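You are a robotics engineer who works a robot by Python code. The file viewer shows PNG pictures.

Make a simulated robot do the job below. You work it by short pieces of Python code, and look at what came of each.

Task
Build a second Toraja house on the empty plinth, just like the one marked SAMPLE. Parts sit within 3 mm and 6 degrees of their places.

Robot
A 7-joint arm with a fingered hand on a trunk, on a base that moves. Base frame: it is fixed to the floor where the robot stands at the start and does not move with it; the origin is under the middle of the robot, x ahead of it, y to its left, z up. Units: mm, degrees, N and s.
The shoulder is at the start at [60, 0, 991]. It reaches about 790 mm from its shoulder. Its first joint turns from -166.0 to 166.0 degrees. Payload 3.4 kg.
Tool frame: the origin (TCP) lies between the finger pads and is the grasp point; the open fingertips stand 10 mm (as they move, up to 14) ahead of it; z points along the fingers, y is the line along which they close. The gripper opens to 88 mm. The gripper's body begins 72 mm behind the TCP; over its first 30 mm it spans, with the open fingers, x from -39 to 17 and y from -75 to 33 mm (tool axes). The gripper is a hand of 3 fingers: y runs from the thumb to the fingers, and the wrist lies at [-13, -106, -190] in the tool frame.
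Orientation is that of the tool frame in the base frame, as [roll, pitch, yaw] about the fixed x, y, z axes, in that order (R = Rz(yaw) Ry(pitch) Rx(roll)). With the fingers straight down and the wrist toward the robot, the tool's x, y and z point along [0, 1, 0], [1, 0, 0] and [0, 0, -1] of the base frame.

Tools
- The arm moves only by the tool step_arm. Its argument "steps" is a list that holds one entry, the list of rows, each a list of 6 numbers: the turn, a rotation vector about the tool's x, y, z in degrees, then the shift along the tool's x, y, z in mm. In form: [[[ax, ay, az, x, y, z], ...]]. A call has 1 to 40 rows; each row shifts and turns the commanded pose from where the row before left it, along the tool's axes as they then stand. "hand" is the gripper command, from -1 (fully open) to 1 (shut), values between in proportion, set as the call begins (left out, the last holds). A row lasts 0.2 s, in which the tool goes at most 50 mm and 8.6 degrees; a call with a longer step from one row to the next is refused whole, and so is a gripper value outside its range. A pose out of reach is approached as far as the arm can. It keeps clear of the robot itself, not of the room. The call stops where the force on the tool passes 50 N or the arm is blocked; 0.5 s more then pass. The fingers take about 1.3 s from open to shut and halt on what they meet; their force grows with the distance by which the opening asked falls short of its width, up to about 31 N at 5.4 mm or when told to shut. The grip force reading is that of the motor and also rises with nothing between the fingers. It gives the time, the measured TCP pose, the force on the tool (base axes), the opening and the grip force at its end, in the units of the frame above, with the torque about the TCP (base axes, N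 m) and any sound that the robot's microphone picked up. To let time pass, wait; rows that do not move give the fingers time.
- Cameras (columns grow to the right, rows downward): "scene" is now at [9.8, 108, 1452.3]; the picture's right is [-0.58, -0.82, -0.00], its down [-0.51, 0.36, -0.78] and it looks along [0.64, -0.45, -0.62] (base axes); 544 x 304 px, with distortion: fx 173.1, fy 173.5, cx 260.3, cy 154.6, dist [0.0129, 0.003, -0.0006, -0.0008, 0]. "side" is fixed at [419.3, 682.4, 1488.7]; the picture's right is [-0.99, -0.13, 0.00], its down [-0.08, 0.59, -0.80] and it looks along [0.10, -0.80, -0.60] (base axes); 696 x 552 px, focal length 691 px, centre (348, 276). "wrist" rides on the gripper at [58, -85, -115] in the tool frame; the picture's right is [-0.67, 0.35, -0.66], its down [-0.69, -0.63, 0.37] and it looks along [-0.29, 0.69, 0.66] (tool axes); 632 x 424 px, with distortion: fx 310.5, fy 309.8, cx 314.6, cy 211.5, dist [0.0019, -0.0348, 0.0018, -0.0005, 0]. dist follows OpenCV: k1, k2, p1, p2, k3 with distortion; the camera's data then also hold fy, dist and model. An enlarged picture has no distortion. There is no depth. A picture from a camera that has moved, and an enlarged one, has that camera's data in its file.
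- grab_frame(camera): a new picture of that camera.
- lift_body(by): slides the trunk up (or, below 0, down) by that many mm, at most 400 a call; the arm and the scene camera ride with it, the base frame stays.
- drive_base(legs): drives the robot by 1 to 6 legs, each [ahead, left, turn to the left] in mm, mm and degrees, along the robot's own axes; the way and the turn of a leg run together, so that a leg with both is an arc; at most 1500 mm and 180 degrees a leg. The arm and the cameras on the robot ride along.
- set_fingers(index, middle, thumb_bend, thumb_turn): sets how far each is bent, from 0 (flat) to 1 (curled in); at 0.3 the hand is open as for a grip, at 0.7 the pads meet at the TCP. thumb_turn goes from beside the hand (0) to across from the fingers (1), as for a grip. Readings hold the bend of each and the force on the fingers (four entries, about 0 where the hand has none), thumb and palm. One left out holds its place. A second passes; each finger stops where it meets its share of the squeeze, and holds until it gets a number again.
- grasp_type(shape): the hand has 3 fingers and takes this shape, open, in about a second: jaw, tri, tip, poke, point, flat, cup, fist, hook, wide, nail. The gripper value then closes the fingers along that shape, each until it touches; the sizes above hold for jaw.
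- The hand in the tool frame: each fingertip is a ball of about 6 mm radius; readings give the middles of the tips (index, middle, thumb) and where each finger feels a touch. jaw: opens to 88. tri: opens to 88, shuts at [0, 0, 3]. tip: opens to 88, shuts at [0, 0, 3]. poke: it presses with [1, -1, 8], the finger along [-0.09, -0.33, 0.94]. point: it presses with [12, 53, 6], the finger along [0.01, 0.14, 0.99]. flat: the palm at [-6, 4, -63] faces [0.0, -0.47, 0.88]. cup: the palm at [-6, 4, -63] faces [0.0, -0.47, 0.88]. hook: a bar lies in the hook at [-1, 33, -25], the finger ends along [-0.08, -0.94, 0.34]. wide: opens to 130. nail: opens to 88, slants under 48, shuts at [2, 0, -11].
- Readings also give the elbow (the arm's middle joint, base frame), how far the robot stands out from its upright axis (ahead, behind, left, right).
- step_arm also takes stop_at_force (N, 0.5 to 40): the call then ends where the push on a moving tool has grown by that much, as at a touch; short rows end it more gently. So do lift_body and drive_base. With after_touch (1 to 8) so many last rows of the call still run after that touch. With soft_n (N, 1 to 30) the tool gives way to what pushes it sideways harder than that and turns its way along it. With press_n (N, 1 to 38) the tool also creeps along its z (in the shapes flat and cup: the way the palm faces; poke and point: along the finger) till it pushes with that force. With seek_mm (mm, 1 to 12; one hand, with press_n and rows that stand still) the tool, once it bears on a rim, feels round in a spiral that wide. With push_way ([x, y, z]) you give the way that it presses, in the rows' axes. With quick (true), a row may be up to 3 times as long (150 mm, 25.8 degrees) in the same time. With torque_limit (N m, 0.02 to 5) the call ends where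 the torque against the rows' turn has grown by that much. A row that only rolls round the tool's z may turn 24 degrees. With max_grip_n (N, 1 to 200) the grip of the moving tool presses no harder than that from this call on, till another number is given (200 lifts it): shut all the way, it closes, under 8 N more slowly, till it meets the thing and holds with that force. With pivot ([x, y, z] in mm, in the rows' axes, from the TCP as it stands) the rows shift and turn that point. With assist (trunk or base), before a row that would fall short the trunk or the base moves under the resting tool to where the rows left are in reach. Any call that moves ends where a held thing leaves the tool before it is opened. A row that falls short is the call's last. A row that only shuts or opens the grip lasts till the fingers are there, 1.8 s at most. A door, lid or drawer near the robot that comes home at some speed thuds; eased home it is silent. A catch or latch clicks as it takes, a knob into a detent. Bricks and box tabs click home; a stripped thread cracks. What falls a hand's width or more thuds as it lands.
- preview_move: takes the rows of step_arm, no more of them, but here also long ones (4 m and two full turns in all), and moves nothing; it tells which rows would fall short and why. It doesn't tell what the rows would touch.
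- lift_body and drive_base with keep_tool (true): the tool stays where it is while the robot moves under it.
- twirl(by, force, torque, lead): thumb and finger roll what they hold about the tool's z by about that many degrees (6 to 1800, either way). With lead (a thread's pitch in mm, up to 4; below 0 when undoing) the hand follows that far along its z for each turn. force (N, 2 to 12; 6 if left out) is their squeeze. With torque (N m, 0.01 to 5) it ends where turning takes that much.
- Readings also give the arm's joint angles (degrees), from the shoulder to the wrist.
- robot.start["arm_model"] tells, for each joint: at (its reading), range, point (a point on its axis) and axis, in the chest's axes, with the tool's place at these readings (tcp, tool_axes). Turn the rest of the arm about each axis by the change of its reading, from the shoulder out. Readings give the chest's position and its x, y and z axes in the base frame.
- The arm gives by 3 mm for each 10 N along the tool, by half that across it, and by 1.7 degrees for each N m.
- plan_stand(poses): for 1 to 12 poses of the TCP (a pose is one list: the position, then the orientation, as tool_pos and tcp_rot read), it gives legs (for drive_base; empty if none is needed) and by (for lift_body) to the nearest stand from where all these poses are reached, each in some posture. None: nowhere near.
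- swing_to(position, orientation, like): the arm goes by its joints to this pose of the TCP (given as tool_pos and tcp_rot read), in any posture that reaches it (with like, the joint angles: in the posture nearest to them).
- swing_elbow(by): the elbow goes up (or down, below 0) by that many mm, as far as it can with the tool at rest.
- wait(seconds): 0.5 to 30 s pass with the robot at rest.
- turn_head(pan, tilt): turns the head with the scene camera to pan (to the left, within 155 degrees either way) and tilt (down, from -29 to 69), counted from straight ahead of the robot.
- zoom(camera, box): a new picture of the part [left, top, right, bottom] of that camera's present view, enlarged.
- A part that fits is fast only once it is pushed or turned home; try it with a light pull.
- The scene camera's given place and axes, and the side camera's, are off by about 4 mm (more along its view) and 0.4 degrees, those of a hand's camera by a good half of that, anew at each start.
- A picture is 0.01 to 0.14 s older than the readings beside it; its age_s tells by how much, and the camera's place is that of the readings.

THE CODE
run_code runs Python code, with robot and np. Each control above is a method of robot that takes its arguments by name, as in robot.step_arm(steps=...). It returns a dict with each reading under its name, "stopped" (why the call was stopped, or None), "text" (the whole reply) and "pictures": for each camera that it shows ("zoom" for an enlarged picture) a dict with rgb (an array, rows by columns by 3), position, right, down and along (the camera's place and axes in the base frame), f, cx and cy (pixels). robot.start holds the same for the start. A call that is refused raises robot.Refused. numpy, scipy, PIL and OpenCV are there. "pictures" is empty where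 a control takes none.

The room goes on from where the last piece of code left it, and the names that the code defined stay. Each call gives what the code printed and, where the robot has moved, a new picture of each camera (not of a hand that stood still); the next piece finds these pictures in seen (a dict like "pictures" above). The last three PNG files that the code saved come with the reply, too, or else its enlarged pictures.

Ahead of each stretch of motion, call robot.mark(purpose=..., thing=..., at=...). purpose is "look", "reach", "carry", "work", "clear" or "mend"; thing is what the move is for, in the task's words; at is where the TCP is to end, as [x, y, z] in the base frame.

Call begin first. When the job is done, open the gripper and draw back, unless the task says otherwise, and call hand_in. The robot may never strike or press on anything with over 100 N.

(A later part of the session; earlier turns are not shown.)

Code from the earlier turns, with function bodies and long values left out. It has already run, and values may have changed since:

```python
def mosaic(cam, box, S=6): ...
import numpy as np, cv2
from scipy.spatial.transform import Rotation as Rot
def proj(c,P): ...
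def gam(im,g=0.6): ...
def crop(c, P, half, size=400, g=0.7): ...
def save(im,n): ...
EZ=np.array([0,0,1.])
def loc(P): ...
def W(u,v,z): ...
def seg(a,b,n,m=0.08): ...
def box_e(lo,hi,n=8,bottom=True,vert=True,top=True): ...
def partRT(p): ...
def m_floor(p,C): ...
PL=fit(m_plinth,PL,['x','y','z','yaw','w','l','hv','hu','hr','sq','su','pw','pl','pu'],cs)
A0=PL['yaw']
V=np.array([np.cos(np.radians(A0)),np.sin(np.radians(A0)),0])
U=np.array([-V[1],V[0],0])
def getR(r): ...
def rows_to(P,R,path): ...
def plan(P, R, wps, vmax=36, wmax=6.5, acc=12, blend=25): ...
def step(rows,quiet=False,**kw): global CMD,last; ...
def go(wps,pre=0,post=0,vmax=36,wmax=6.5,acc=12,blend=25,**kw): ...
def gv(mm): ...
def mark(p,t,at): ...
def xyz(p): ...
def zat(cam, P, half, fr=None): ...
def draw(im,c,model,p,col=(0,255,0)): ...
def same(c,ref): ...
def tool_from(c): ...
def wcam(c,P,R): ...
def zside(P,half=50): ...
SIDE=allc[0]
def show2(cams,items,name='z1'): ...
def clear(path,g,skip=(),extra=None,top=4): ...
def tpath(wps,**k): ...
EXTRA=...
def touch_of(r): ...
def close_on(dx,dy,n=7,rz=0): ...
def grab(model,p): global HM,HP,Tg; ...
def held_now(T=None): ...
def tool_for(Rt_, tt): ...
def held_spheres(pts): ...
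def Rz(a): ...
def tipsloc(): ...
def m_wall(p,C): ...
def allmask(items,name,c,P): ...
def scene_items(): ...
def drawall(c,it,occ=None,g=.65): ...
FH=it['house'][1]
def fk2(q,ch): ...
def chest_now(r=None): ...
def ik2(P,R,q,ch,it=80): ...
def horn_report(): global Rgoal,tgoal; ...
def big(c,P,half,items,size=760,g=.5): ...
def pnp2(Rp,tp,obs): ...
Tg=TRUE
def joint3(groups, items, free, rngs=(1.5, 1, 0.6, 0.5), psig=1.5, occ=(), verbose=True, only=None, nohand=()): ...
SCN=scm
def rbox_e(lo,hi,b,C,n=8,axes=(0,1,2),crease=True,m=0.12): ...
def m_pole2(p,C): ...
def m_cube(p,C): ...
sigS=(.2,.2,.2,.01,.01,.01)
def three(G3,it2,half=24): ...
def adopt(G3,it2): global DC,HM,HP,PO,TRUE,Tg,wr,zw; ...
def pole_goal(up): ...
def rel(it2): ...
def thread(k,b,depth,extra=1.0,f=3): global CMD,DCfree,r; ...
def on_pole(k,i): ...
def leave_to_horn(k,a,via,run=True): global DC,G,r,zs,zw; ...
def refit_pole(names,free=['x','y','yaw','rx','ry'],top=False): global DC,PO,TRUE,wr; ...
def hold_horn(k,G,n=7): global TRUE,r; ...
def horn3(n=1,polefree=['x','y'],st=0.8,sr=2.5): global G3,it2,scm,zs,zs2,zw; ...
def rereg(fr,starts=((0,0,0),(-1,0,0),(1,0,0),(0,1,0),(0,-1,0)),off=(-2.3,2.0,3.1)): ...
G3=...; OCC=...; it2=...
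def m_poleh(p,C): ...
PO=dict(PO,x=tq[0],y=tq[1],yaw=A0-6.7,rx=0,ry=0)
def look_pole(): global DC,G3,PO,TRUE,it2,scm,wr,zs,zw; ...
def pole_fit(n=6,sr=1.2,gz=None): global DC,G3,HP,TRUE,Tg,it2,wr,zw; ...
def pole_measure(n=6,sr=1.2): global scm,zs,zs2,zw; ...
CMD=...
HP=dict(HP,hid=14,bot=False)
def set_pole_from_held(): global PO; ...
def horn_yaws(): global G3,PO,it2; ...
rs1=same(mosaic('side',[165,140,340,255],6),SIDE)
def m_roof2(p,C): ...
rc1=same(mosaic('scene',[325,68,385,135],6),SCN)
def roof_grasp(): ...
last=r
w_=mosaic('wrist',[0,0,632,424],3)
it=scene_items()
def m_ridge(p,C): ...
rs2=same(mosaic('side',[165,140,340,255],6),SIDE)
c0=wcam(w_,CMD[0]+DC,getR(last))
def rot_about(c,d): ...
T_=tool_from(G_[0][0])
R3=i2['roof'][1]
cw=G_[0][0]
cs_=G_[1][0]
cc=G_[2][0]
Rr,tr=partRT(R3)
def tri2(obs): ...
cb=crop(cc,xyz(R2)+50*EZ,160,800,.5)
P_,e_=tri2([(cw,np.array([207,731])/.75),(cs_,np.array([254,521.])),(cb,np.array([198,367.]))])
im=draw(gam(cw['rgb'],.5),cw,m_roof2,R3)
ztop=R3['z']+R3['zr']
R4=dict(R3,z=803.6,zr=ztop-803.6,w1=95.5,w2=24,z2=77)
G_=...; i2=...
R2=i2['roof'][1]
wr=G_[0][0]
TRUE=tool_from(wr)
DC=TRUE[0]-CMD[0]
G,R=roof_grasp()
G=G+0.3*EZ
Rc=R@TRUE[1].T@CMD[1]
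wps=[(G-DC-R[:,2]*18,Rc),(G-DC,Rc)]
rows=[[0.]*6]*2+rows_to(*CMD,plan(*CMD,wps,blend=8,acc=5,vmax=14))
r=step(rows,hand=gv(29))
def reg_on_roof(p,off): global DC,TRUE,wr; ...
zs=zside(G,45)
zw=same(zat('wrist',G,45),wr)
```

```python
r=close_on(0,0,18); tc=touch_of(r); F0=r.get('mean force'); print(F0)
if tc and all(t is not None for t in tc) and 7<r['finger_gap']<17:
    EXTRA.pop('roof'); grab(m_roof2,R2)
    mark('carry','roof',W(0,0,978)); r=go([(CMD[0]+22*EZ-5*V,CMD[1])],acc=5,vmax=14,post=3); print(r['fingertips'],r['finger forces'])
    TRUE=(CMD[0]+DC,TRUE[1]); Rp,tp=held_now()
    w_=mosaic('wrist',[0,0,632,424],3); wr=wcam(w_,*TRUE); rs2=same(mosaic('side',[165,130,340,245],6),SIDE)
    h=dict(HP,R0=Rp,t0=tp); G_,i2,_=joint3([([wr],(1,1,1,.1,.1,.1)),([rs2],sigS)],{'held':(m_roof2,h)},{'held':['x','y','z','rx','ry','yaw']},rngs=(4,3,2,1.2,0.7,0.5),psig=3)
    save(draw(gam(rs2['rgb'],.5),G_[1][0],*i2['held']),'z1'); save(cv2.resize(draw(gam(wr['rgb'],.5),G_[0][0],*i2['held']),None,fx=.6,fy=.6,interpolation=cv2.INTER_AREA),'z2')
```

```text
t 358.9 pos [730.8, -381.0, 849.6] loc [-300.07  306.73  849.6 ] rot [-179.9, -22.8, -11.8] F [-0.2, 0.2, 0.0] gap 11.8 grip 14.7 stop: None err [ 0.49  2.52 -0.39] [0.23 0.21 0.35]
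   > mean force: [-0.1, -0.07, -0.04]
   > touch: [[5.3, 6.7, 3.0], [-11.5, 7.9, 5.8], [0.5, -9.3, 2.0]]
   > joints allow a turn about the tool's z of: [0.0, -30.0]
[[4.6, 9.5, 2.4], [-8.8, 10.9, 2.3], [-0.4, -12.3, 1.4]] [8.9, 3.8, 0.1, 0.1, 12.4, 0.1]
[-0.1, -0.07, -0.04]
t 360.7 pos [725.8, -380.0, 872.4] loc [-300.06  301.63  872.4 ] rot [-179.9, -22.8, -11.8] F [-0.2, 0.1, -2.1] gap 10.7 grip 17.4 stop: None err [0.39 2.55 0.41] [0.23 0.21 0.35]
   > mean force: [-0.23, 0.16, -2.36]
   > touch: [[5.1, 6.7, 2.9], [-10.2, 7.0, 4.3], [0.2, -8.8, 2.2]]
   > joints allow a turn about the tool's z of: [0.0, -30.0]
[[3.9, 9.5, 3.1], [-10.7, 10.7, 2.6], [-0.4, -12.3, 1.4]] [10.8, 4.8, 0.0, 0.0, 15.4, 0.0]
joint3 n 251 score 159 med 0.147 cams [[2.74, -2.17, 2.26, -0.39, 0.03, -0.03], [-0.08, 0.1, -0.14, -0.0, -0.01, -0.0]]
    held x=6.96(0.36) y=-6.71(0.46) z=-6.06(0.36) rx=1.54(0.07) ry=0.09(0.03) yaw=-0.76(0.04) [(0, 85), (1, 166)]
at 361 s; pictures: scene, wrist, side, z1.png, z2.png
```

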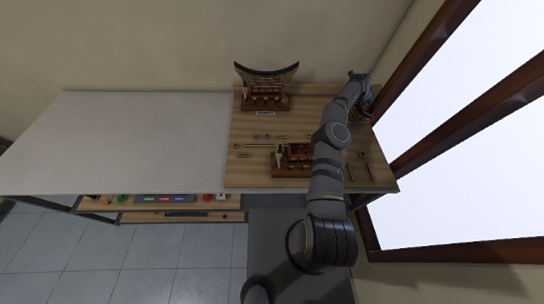

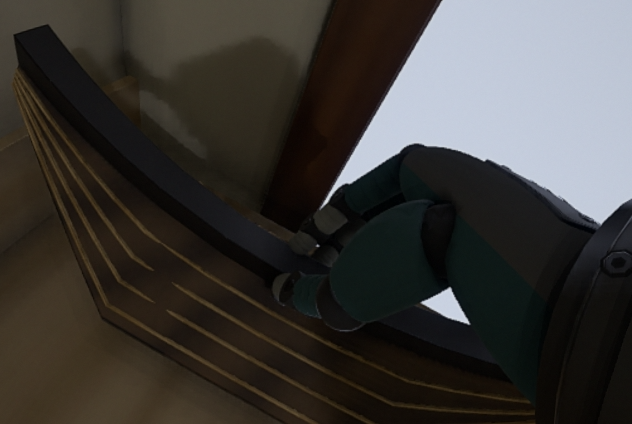

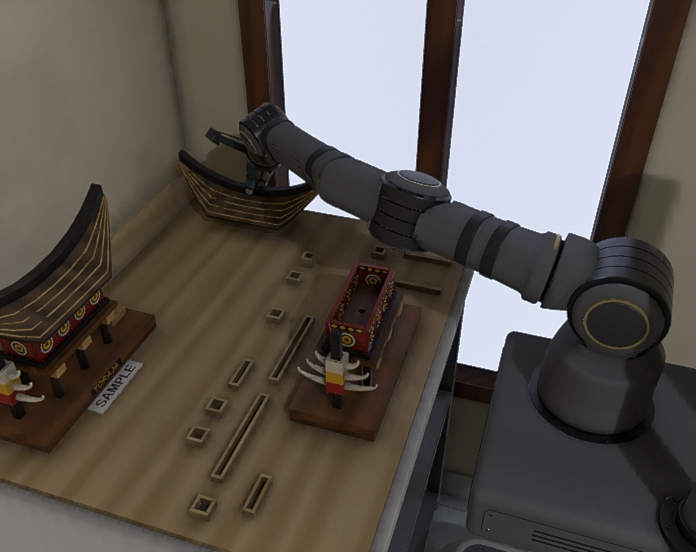

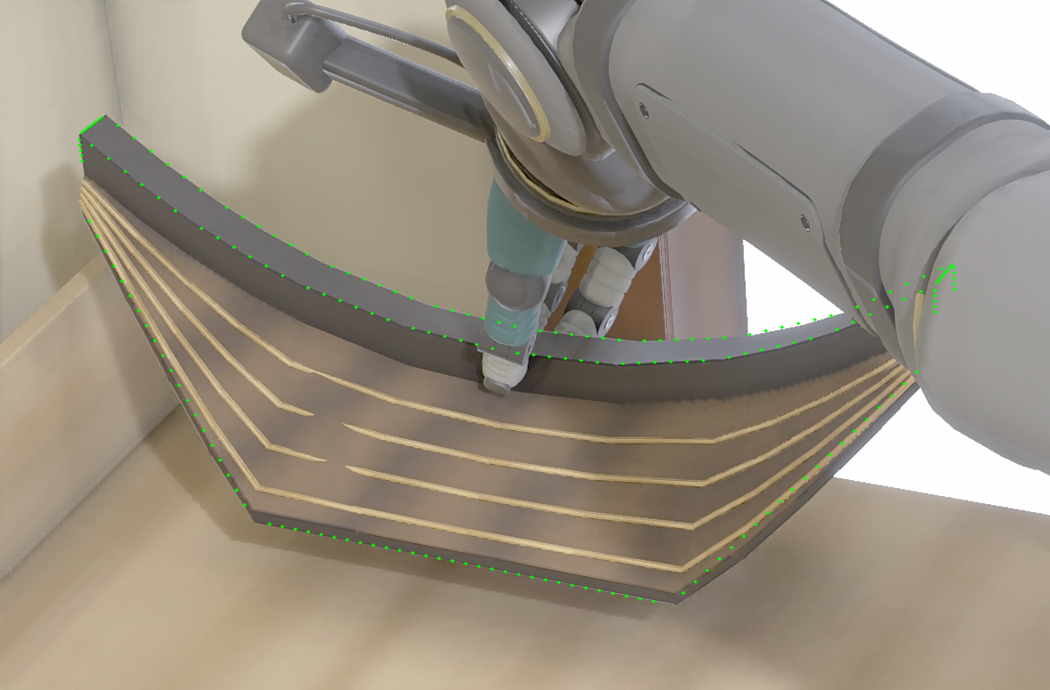

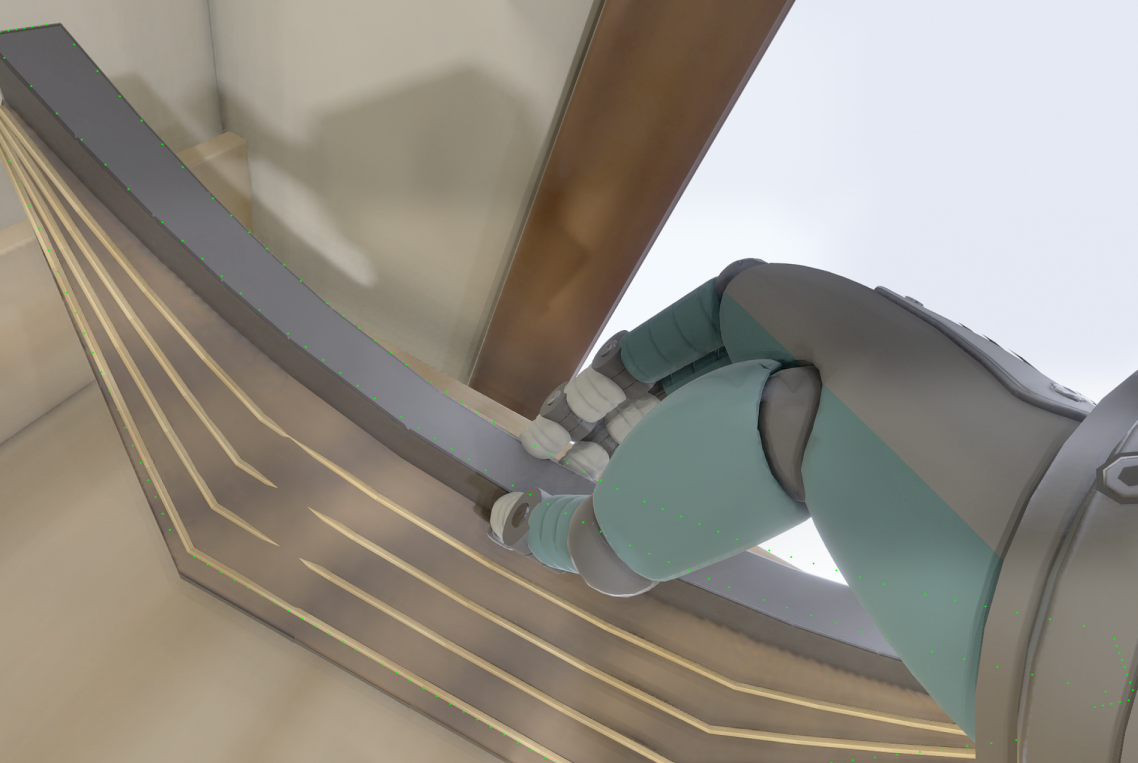

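```python
z2=zside(xyz(FH)+15*EZ,62); scm=same(zat('scene',xyz(FH)+5*EZ+20*U,90),SCN)
it=scene_items(); fr={'Wfar':['x','y','yaw','rx'],'Wnear':['x','y','yaw','rx'],'Wleft':['x','y','yaw','rx'],'Wright':['x','y','yaw','rx'],'house':['x','y','yaw']}
G_,i2,_=joint3([([z2],(.1,.1,.1,.005,.005,.005)),([scm],(2,2,2,.2,.2,.2))],it,fr,rngs=(1.2,0.8,0.5,0.4),occ=OCC,psig=0.5,verbose=False)
for k in fr: print(k,loc(xyz(i2[k][1])),'yaw %.2f rx %.2f'%(i2[k][1]['yaw']-A0,i2[k][1].get('rx',0)),'| was',loc(xyz(it[k][1])),'%.2f'%(it[k][1]['yaw']-A0))
save(drawall(G_[0][0],i2,occ=OCC),'z1')
def opening(it):
    f,n,l,r_=[loc(xyz(it[k][1])) for k in('Wfar','Wnear','Wleft','Wright')]; yw=(it['Wfar'][1]['yaw']+it['Wnear'][1]['yaw'])/2-A0-90
    u=(l[0]+r_[0])/2; v=(f[1]+n[1])/2+(u-(f[0]+n[0])/2)*np.radians(yw); print('opening centre u %.2f v %.2f size %.2f x %.2f yaw %.2f'%(u,v,l[0]-r_[0]-5.8,f[1]-n[1]-5.8,yw)); return u,v,yw
opening(it); ou,ov,oy=opening(i2)
Rgoal=Rz(A0+90+oy); tgoal=W(ou,ov,928.6)
Pn,Rn=tool_for(Rgoal,tgoal+16*EZ); P=CMD[0]
def at(u,v,z): return W(u,v,z)-DC
wps=[(at(-292,280,905),CMD[1]),(at(-225,185,975),Rz(28)@CMD[1]),(at(-110,80,1018),Rz(68)@CMD[1]),(Pn+12*EZ-14*U+6*V,Rn),(Pn,Rn)]
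pts=[(x,y,0,3) for x in np.linspace(-68,68,7) for y in(-45,0,45)]+[(x,y,-4,3) for x in np.linspace(-58,58,7) for y in(-19,19)]+[(s*(70+69*f),y*(47-35*f),77*f,3) for s in(-1,1) for f in(.15,.3,.45,.6,.8,1) for y in(-1,0,1)]+[(s*139,0,96,8) for s in(-1,1)]
sp=held_spheres(pts); c=clear(tpath(wps,blend=25),14,skip=(),extra=sp,top=8)
kw=dict(blend=25,vmax=24,wmax=4.5,acc=4); rows=rows_to(*CMD,plan(*CMD,wps,**kw)); print(len(rows),robot.preview_move(steps=[rows])['text'])
q=np.array(last['joint angles'],float); ch=chest_now()
for i,(P_,R_) in enumerate(plan(*CMD,wps,**kw)):
    q,e_=ik2(P_,R_,q,ch); pts_=fk2(q,ch)[2]
    if i%4==0 or e_>0.5: print(i,q.round(),loc(pts_[3]).round(),loc(pts_[5]).round(),round(e_,1))
print(q.round(),loc(pts_[3]).round())
```

```text
Wfar [  1.91  24.81 928.67] yaw 91.48 rx -0.37 | was [  2.18  25.2  928.67] 91.53
Wnear [  0.62 -25.63 928.64] yaw 91.47 rx 0.15 | was [  1.06 -25.43 928.64] 91.47
Wleft [ 65.31  -1.65 928.42] yaw 181.92 rx -0.53 | was [ 66.1   -1.5  928.42] 181.91
Wright [-63.26   1.85 928.14] yaw 180.65 rx 0.14 | was [-63.5    1.68 928.14] 180.81
house [  0.81  -0.16 898.9 ] yaw 91.24 rx 0.00 | was [  0.86   0.08 898.9 ] 91.17
opening centre u 1.30 v -0.12 size 123.80 x 44.83 yaw 1.50
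opening centre u 1.02 v -0.42 size 122.77 x 44.64 yaw 1.47
clear: backwall -1.7 (0/59 s137), Wnear 9.0 (58/59 s87), Wfar 9.4 (58/59 s86), Wright 9.7 (58/59 s87), Wleft 9.9 (58/59 s99), pole 14.7 (58/59 s119), table 28.4 (0/59 s87), window 37.1 (0/59 s83)
29 every row is in reach
fingertips at the last pose, as now bent (base frame): [[500.0, -28.0, 991.0], [499.0, -41.0, 986.0], [477.0, -28.0, 990.0]]
0 [  3.  81. -73.  37.  49.  49.  69.] [ -26.  -47. 1048.] [-195.  216. 1044.] 0.0
4 [ -7.  71. -71.  58.  51.  43.  55.] [  21.  -51. 1092.] [-186.  183. 1079.] 0.0
8 [-17.  45. -63.  88.  54.  31.  18.] [  51. -106. 1188.] [-176.   98. 1122.] 0.0
12 [-21.  23. -60. 104.  52.  28.  -8.] [  38. -184. 1250.] [-168.   30. 1152.] 0.0
16 [-27.   4. -62. 114.  42.  31. -21.] [  12. -260. 1275.] [-159.  -20. 1171.] 0.0
20 [-28. -15. -56. 122.  25.  35. -22.] [ -24. -334. 1273.] [-143.  -59. 1182.] 0.0
24 [-26. -28. -48. 132.  18.  39. -27.] [ -43. -383. 1258.] [-113.  -90. 1174.] 0.0
28 [-25. -31. -45. 137.  17.  37. -26.] [ -45. -396. 1252.] [ -93. -100. 1161.] 0.0
[-25. -31. -45. 137.  17.  37. -26.] [ -45. -396. 1252.]
at 361 s; pictures: scene, wrist, side, z1.png
```

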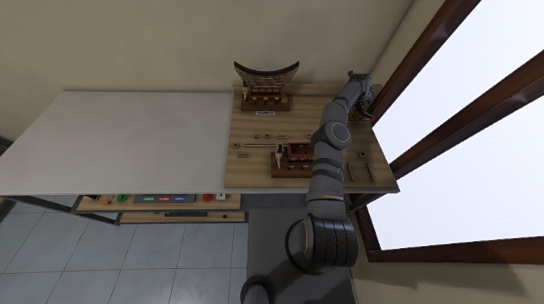

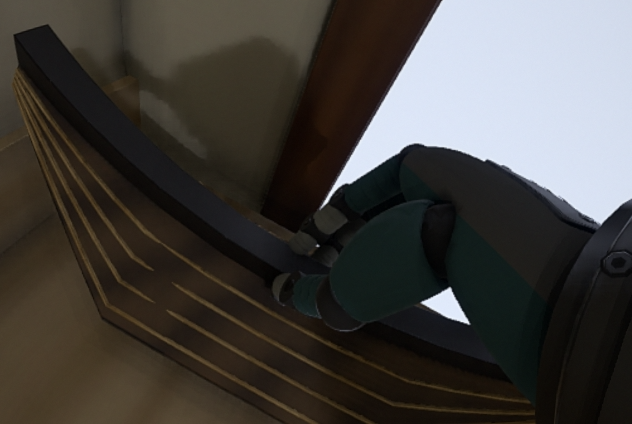

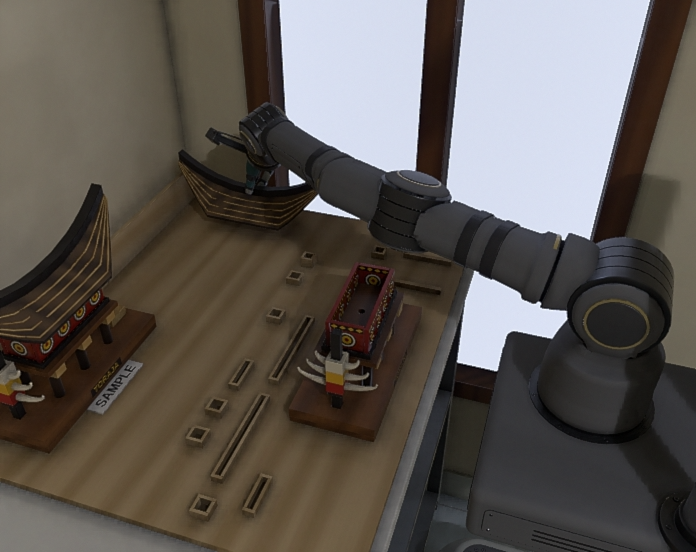

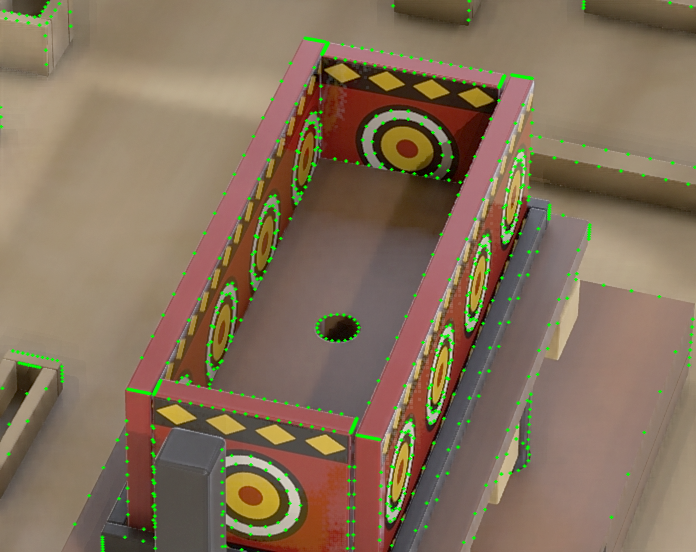

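```python
for k in ('Wfar','Wnear','Wleft','Wright'):
    a,b_=it[k][1],i2[k][1]; EXTRA[k]=(m_wall,dict(b_,rings=False,**{j:(a.get(j,0)+2*b_.get(j,0))/3 for j in('x','y','yaw','rx')}))
ou,ov,oy=opening(scene_items()); Rgoal=Rz(A0+90+oy); tgoal=W(ou,ov,928.6)
mark('carry','roof',Pn-16*EZ); r=step(rows+[[0.]*6]*2); print(r['fingertips'],r['finger forces'],r['joint angles'],loc(np.array(r['elbow'])))
def roof_pics():
    global wr,TRUE,DC,zsR,scR,SCN
    w_=mosaic('wrist',[0,0,632,424],3); wr=wcam(w_,np.array(last['tool_pos'])+[-1.8,1.8,3.0],getR(last)); TRUE=tool_from(wr); DC=TRUE[0]-CMD[0]
    zsR=same(mosaic('side',[285,215,425,425],5),SIDE); scR=same(mosaic('scene',[255,105,355,185],6),SCN)
roof_pics(); Rp,tp=held_now(); it=scene_items(); it['held']=(m_roof2,dict(HP,R0=Rp,t0=tp,x=0,y=0,z=0,rx=0,ry=0,yaw=0))
save(cv2.resize(drawall(wr,it,g=.5),None,fx=.7,fy=.7,interpolation=cv2.INTER_AREA),'z1'); save(drawall(zsR,it,g=.5),'z2'); save(cv2.resize(drawall(scR,it,g=.5),None,fx=1.6,fy=1.6),'z3')
```

```text
opening centre u 1.12 v -0.32 size 123.12 x 44.70 yaw 1.48
t 367.7 pos [489.5, -30.7, 993.2] loc [ -3.56   1.74 993.2 ] rot [179.5, -23.2, 80.4] F [-0.2, -0.3, -1.8] gap 11.2 grip 17.4 stop: None err [-1.77  1.13  1.38] [ 0.08 -0.39  0.12]
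   > mean force: [-0.03, 0.05, -2.43]
   > touch: [[3.0, 7.8, 3.2], [-9.4, 5.9, 1.4], [-0.1, -9.5, 2.2]]
   > joints allow a turn about the tool's z of: [200.0, -190.0]
[[2.6, 10.3, 2.8], [-8.6, 10.0, 1.9], [0.3, -12.9, 1.6]] [11.4, 4.6, 0.0, 0.0, 15.9, 0.1] [-25.4, -31.4, -45.2, 137.5, 16.6, 37.2, -25.7] [ -48.16 -397.84 1250.3 ]
at 368 s; pictures: scene, wrist, side, z1.png, z2.png, z3.png
```

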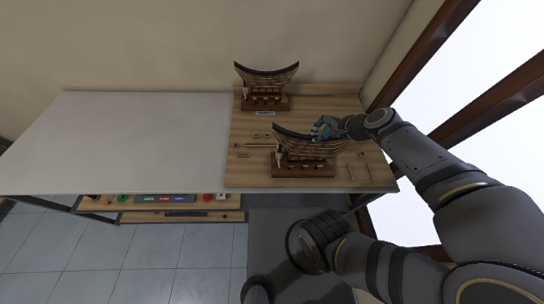

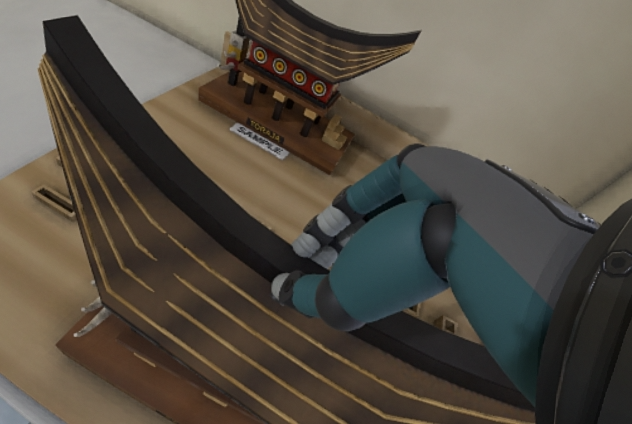

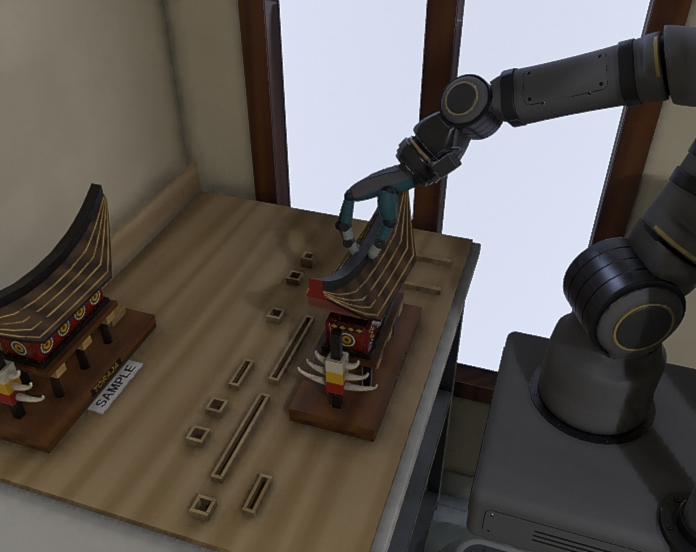

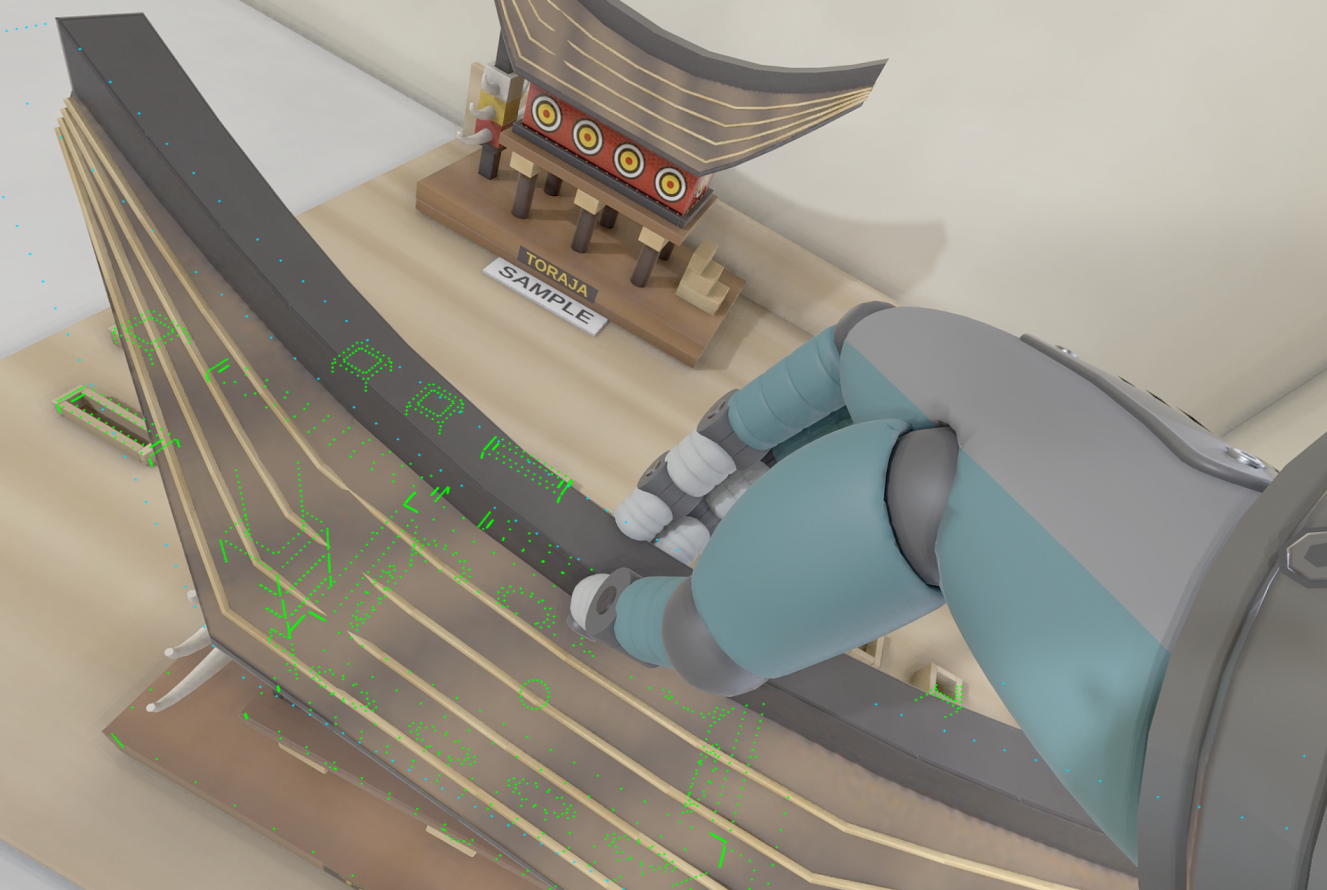

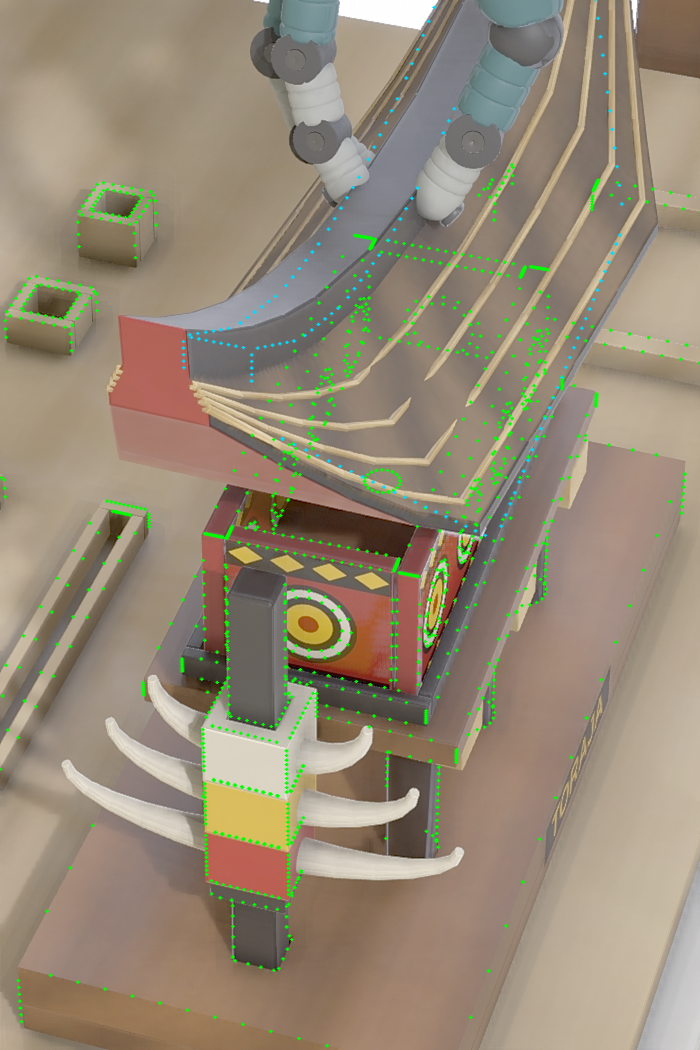

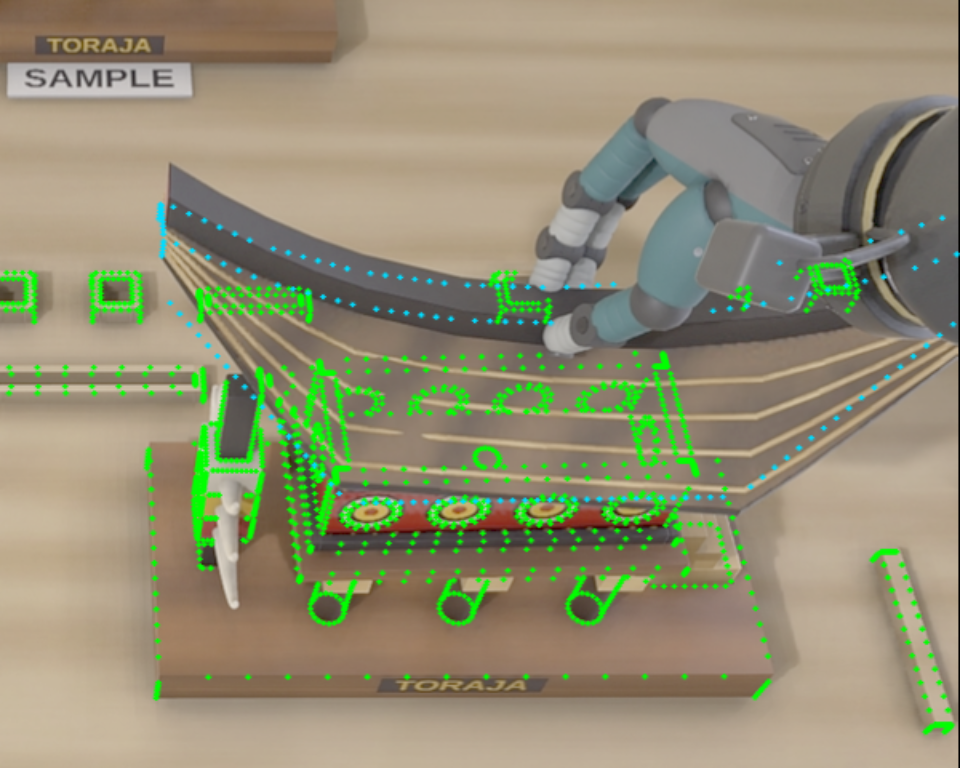

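```python
def m_roofocc(p,C):
    S=[]; l2=p['l2']/2; xs=np.linspace(-l2,l2,9); hs=[p['a4'],p['a3'],p['a2'],p['a1'],0]; zt=p['zr']+np.array(hs+hs[3::-1])
    for x0 in np.arange(-l2,l2-1,l2/8):
        x1=x0+l2/8; xa=min(abs(x0),abs(x1)); xb=max(abs(x0),abs(x1)); f=np.clip((xa-l2/2)/(l2/2),0,1); zb=f*p['z2']; w=p['w1']/2+(p['w2']-p['w1'])/2*f+1; top=np.interp(xb,xs,zt)
        for k in range(3): ww=w+(8-w)*k/3; S.append(('b',(x0,-ww,zb-1),(x1,ww,zb+(top-12-zb)*(k+1)/3)))
        S.append(('b',(x0,-8.5,zb),(x1,8.5,top+1)))
    return [seg((0,0,20),(0,0,21),2)],S
_allmask=allmask
def allmask(items,name,c,P):
    return _allmask({k:v for k,v in items.items() if not(name=='held' and k=='rocc')},name,c,P)
def roof_fit(yaws=(0,),rng0=(2,1.2,0.7)):
    global HP,Tg,wr,TRUE,DC,G3,it2,SCN
    Rp,tp=held_now(); grip=tp+46*Rp[:,2]; cand=[]; tiny=(.01,)*3+(.001,)*3
    for yw in yaws:
        Rd=Rz(yw); h=dict(HP,R0=Rd@Rp,t0=grip+Rd@(tp-grip),x=0,y=0,z=0,rx=0,ry=0,yaw=0)
        o=joint3([([zsR],tiny),([scR],tiny)],{'held':(m_ridge,h)},{'held':['x','y','z','rx','ry','yaw']},rngs=rng0,psig=1.5,verbose=False); cand.append((o[2],o[1]['held'][1]))
    cand.sort(key=lambda a:-a[0]); print('scores',[int(c[0]) for c in cand]); h=cand[0][1]
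    it=scene_items(); it['held']=(m_roof2,h); it['rocc']=(m_roofocc,h)
    G3,it2,_=joint3([([wr],(2,2,2,.2,.2,.2)),([zsR],(.1,.1,.1,.005,.005,.005)),([scR],(2,2,2,.2,.2,.2))],it,{'held':['x','y','z','rx','ry','yaw']},rngs=(2,1.2,0.8,0.5,0.4),occ=OCC+['rocc'],psig=1.5)
    wr=G3[0][0]; TRUE=tool_from(wr); DC=TRUE[0]-CMD[0]; HP=it2['held'][1]; Tg=TRUE; SCN=G3[2][0]; it2['rocc']=(m_roofocc,HP)
    Rp,tp=partRT(HP); d=tp-7*Rp[:,2]-(tgoal-7*EZ); e=np.degrees(Rot.from_matrix(Rp@Rgoal.T).as_rotvec())
    print('plug - goal: u %.2f v %.2f z %.2f | rot u %.2f v %.2f z %.2f'%(d@U,d@V,d[2],e@U,e@V,e[2]),last['finger forces'],'true-read',TRUE[0]-last['tool_pos'],'grip pt',TRUE[1].T@(tp+HP['zr']*Rp[:,2]-TRUE[0]))
    def dr(c):
        im=drawall(c,{k:v for k,v in it2.items() if k!='held'},occ=OCC+['rocc'],g=.5); return draw(im,c,m_roof2,HP,(0,255,255))
    a=dr(G3[1][0])[:800]; b=cv2.resize(dr(G3[2][0]),None,fx=800/480,fy=800/480)[:800]
    save(np.hstack([a,b[:,80:]]),'z1'); save(cv2.resize(dr(G3[0][0])[:,:1500],None,fx=.7,fy=.7,interpolation=cv2.INTER_AREA),'z2'); return d,e
d,e=roof_fit((-4,-5,-6,-7),(3,2,1.2,0.7))
```

```text
scores [91, 91, 88, 83]
joint3 n 2108 score 1297 med 0.159 cams [[-0.92, -1.02, 2.83, -0.09, -0.22, 0.14], [-0.05, -0.25, 0.16, -0.01, 0.01, 0.0], [0.97, 1.11, 1.01, 0.03, -0.06, 0.05]]
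    held x=-2.24(0.05) y=3.55(0.03) z=-0.77(0.06) rx=3.62(0.03) ry=-0.23(0.02) yaw=1.62(0.02) [(0, 90), (1, 124), (2, 148)]
plug - goal: u -3.70 v -3.98 z 16.34 | rot u 3.08 v 0.69 z -5.53 [11.4, 4.6, 0.0, 0.0, 15.9, 0.1] true-read [0.37 3.19 0.98] grip pt [-1.88 -2.74 -3.2 ]
at 368 s; pictures: z1.png, z2.png
```

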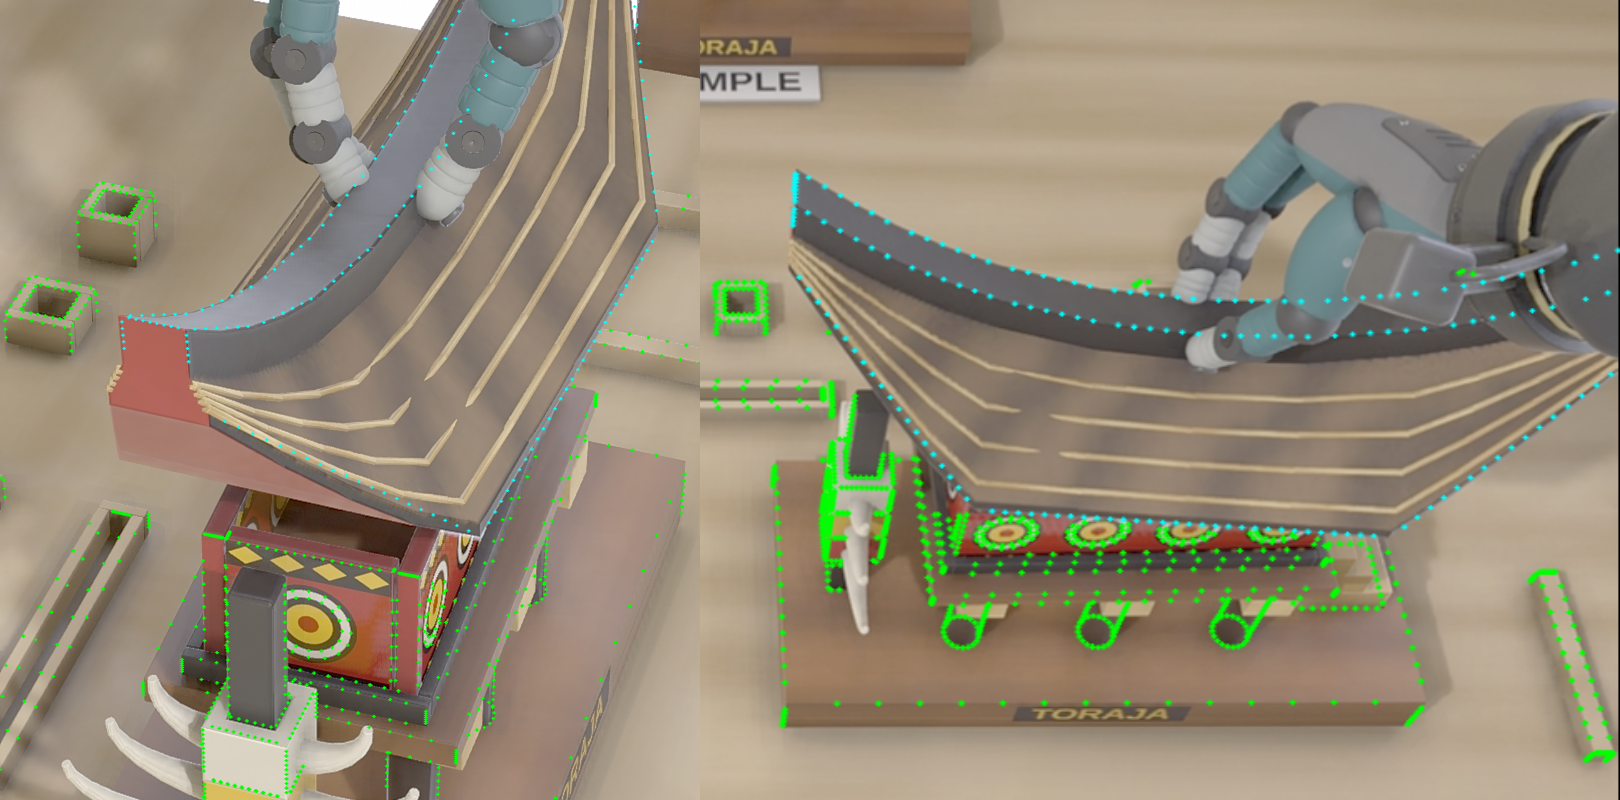

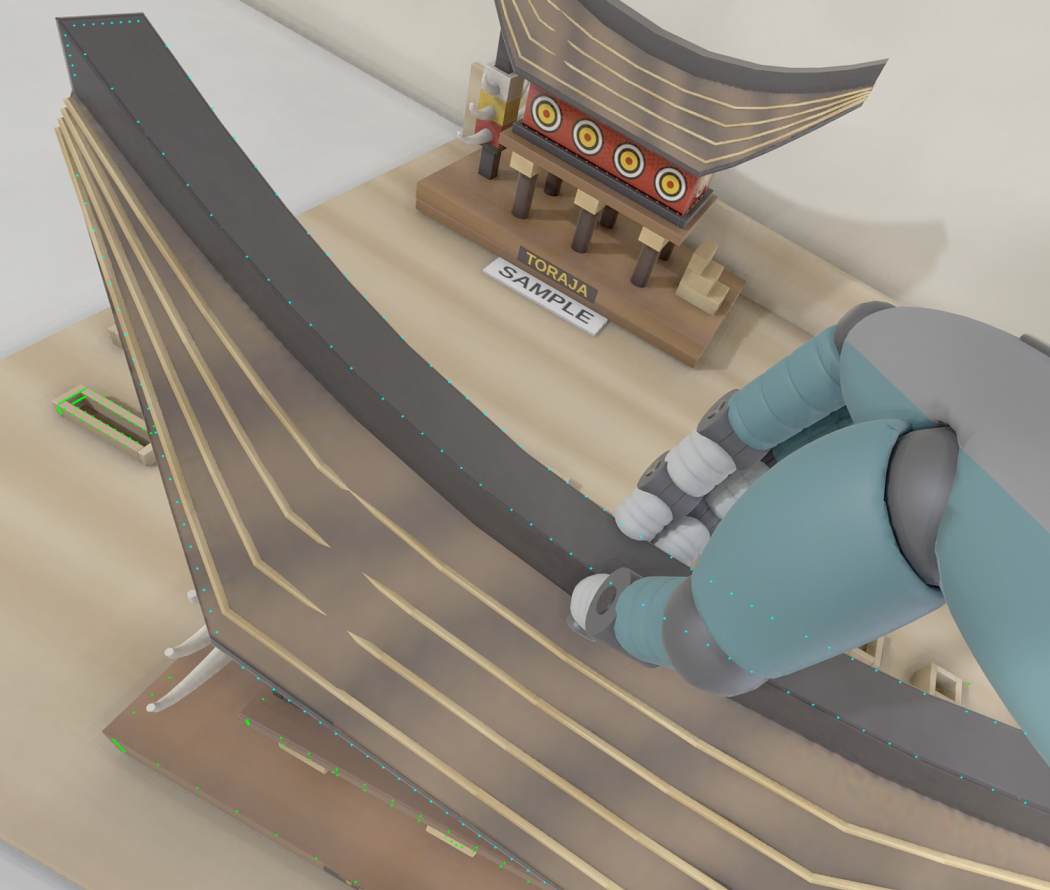

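```python
def m_plain(p,C):
    lo,hi=(-p['w']/2,-p['l']/2,-p['h']),(p['w']/2,p['l']/2,0); return box_e(lo,hi,24,bottom=False),[('b',lo,hi)]
c_=W(144.0,377.2,0); SP=dict(PL,x=c_[0],y=c_[1])
zsS=same(mosaic('side',[0,290,175,465],4),SIDE); scS=same(mosaic('scene',[225,55,305,118],6),SCN)
c_=W(144.0,377.2,0); SRf=dict(R2,x=c_[0],y=c_[1],z=928.6,yaw=A0+90,rx=0,ry=0)
SW_=dict(EXTRA['Wnear'][1],rings=True,rx=0,yaw=A0+90); c2_=W(144.0,377.2-25.3,0); SW_.update(x=c2_[0],y=c2_[1])
SF_=dict(FH,x=c_[0],y=c_[1],yaw=A0+90)
itS={'splinth':(m_plain,SP),'socc':(m_roofocc,SRf),'sfloor':(m_floor,SF_),'swall':(m_wall,SW_),'sroof':(m_roof2,SRf)}
def allmask(items,name,c,P):
    return _allmask({k:v for k,v in items.items() if (name,k) not in(('held','rocc'),('sroof','socc'),('roof','rocc'))},name,c,P)
G_,iS,_=joint3([([zsS],(.1,.1,.1,.005,.005,.005)),([scS],(.3,.3,.3,.03,.03,.03))],itS,{'splinth':['x','y','z','yaw'],'sfloor':['x','y','z'],'swall':['x','y','z'],'sroof':['x','y','z','yaw']},rngs=(2,1.2,0.8,0.5),occ=['socc','sfloor','swall'],psig=1.5)
for k in iS: print(k,loc(xyz(iS[k][1])),iS[k][1]['yaw']-A0)
save(np.hstack([drawall(G_[0][0],iS,occ=['socc','sfloor','swall'],g=.5),cv2.resize(drawall(G_[1][0],iS,occ=['socc','sfloor','swall'],g=.5),(889,700))]),'z1')
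```

```text
joint3 n 855 score 601 med 0.113 cams [[-0.01, 0.01, -0.0, -0.0, 0.0, 0.0], [0.1, 0.12, -0.27, 0.0, 0.03, -0.02]]
    splinth x=887.71(0.14) y=40.59(0.15) z=820.66(0.17) yaw=-11.03(0.02) [(0, 62), (1, 93)]
    sfloor x=887.88(0.15) y=40.49(0.15) z=898.85(0.16) [(0, 163), (1, 136)]
    swall x=863.00(0.14) y=45.42(0.15) z=928.20(0.16) [(0, 81), (1, 100)]
    sroof x=888.39(0.16) y=40.09(0.16) z=927.65(0.17) yaw=78.81(0.04) [(0, 33), (1, 187)]
splinth [144.03 378.4  820.66] 0.21664649612169207
socc [144.  377.2 928.6] 90.0
sfloor [143.97 378.58 898.85] 90.0
swall [143.95 353.21 928.2 ] 90.0
sroof [143.67 379.16 927.65] 90.05689200114638
at 368 s; pictures: z1.png
```

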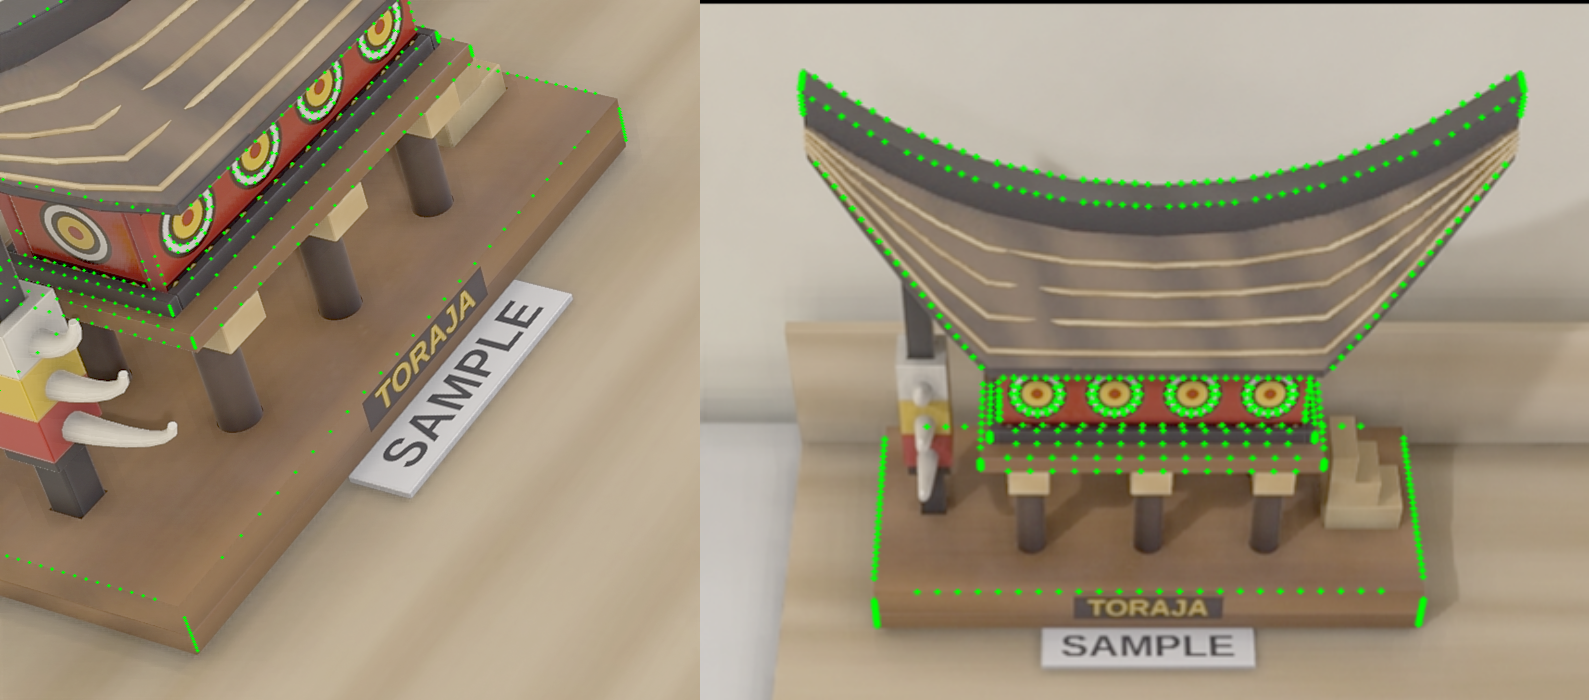

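```python
SLM={k:iS[k] for k in('splinth','sfloor','swall','sroof','socc')}; SLM['socc']=(m_roofocc,iS['sroof'][1])
OCC2=OCC+['rocc','socc','sfloor','swall']
def roof_fit(yaws=(0,),rng0=(2,1.2,0.7),off=(-1.2,1.8,3.0)):
    global HP,Tg,wr,TRUE,DC,G3,it2,SCN
    Rp,tp=held_now(); grip=tp+46*Rp[:,2]; cand=[]; tiny=(.01,)*3+(.001,)*3
    for yw in yaws:
        Rd=Rz(yw); h=dict(HP,R0=Rd@Rp,t0=grip+Rd@(tp-grip),x=0,y=0,z=0,rx=0,ry=0,yaw=0)
        o=joint3([([zsR],tiny),([scR],tiny)],{'held':(m_roof2,h)},{'held':['x','y','z','rx','ry','yaw']},rngs=rng0,psig=1.5,verbose=False); cand.append((o[2],o[1]['held'][1]))
    cand.sort(key=lambda a:-a[0]); print('scores',[int(c[0]) for c in cand]); h=cand[0][1]
    it=scene_items(); it.update(SLM); it['rocc']=(m_roofocc,h)
    c0=wcam(wr,np.array(last['tool_pos'])+off,getR(last))
    o=joint3([([c0],(2,2,2,.3,.3,.3))],it,{},rngs=(3,2,1.2,0.7),occ=OCC2); c0=o[0][0][0]; print('wrist alone',tool_from(c0)[0]-last['tool_pos'])
    it['held']=(m_roof2,h)
    G3,it2,_=joint3([([c0],(1,1,1,.2,.2,.2)),([zsR],(.1,.1,.1,.005,.005,.005)),([scR],(2,2,2,.2,.2,.2))],it,{'held':['x','y','z','rx','ry','yaw']},rngs=(2.5,1.5,1.0,0.7,0.5,0.4),occ=OCC2,psig=1.5)
    wr=G3[0][0]; TRUE=tool_from(wr); DC=TRUE[0]-CMD[0]; HP=it2['held'][1]; Tg=TRUE; SCN=G3[2][0]; it2['rocc']=(m_roofocc,HP)
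    Rp,tp=partRT(HP); d=tp-7*Rp[:,2]-(tgoal-7*EZ); e=np.degrees(Rot.from_matrix(Rp@Rgoal.T).as_rotvec())
    print('plug - goal: u %.2f v %.2f z %.2f | rot u %.2f v %.2f z %.2f'%(d@U,d@V,d[2],e@U,e@V,e[2]),last['finger forces'],'true-read',TRUE[0]-last['tool_pos'],'grip pt',TRUE[1].T@(tp+HP['zr']*Rp[:,2]-TRUE[0]))
    def dr(c):
        im=drawall(c,{k:v for k,v in it2.items() if k!='held'},occ=OCC2,g=.5); return draw(im,c,m_roof2,HP,(0,255,255))
    a=dr(G3[1][0])[:800]; b=cv2.resize(dr(G3[2][0]),None,fx=800/480,fy=800/480)[:800]
    save(np.hstack([a,b[:,80:]]),'z1'); save(cv2.resize(dr(G3[0][0])[:,:1500],None,fx=.7,fy=.7,interpolation=cv2.INTER_AREA),'z2'); return d,e
d,e=roof_fit()
```

```text
scores [157]
joint3 n 671 score 407 med 0.161 cams [[2.12, 0.77, 1.4, -0.11, -0.12, 0.05]]
wrist alone [-0.66 -0.4   2.02]
joint3 n 2762 score 1649 med 0.168 cams [[-0.8, 0.44, 0.25, 0.06, 0.07, 0.04], [-0.03, -0.28, 0.14, -0.01, 0.01, 0.0], [0.96, 0.51, 0.89, -0.02, -0.06, 0.08]]
    held x=0.17(0.04) y=0.11(0.03) z=-0.21(0.05) rx=0.41(0.03) ry=-0.08(0.02) yaw=-0.08(0.02) [(0, 118), (1, 130), (2, 151)]
plug - goal: u -3.50 v -4.15 z 16.14 | rot u 3.49 v 0.78 z -5.61 [11.4, 4.6, 0.0, 0.0, 15.9, 0.1] true-read [-0.79  0.03  1.43] grip pt [ 0.94 -1.88 -1.25]
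at 368 s; pictures: z1.png, z2.png
```

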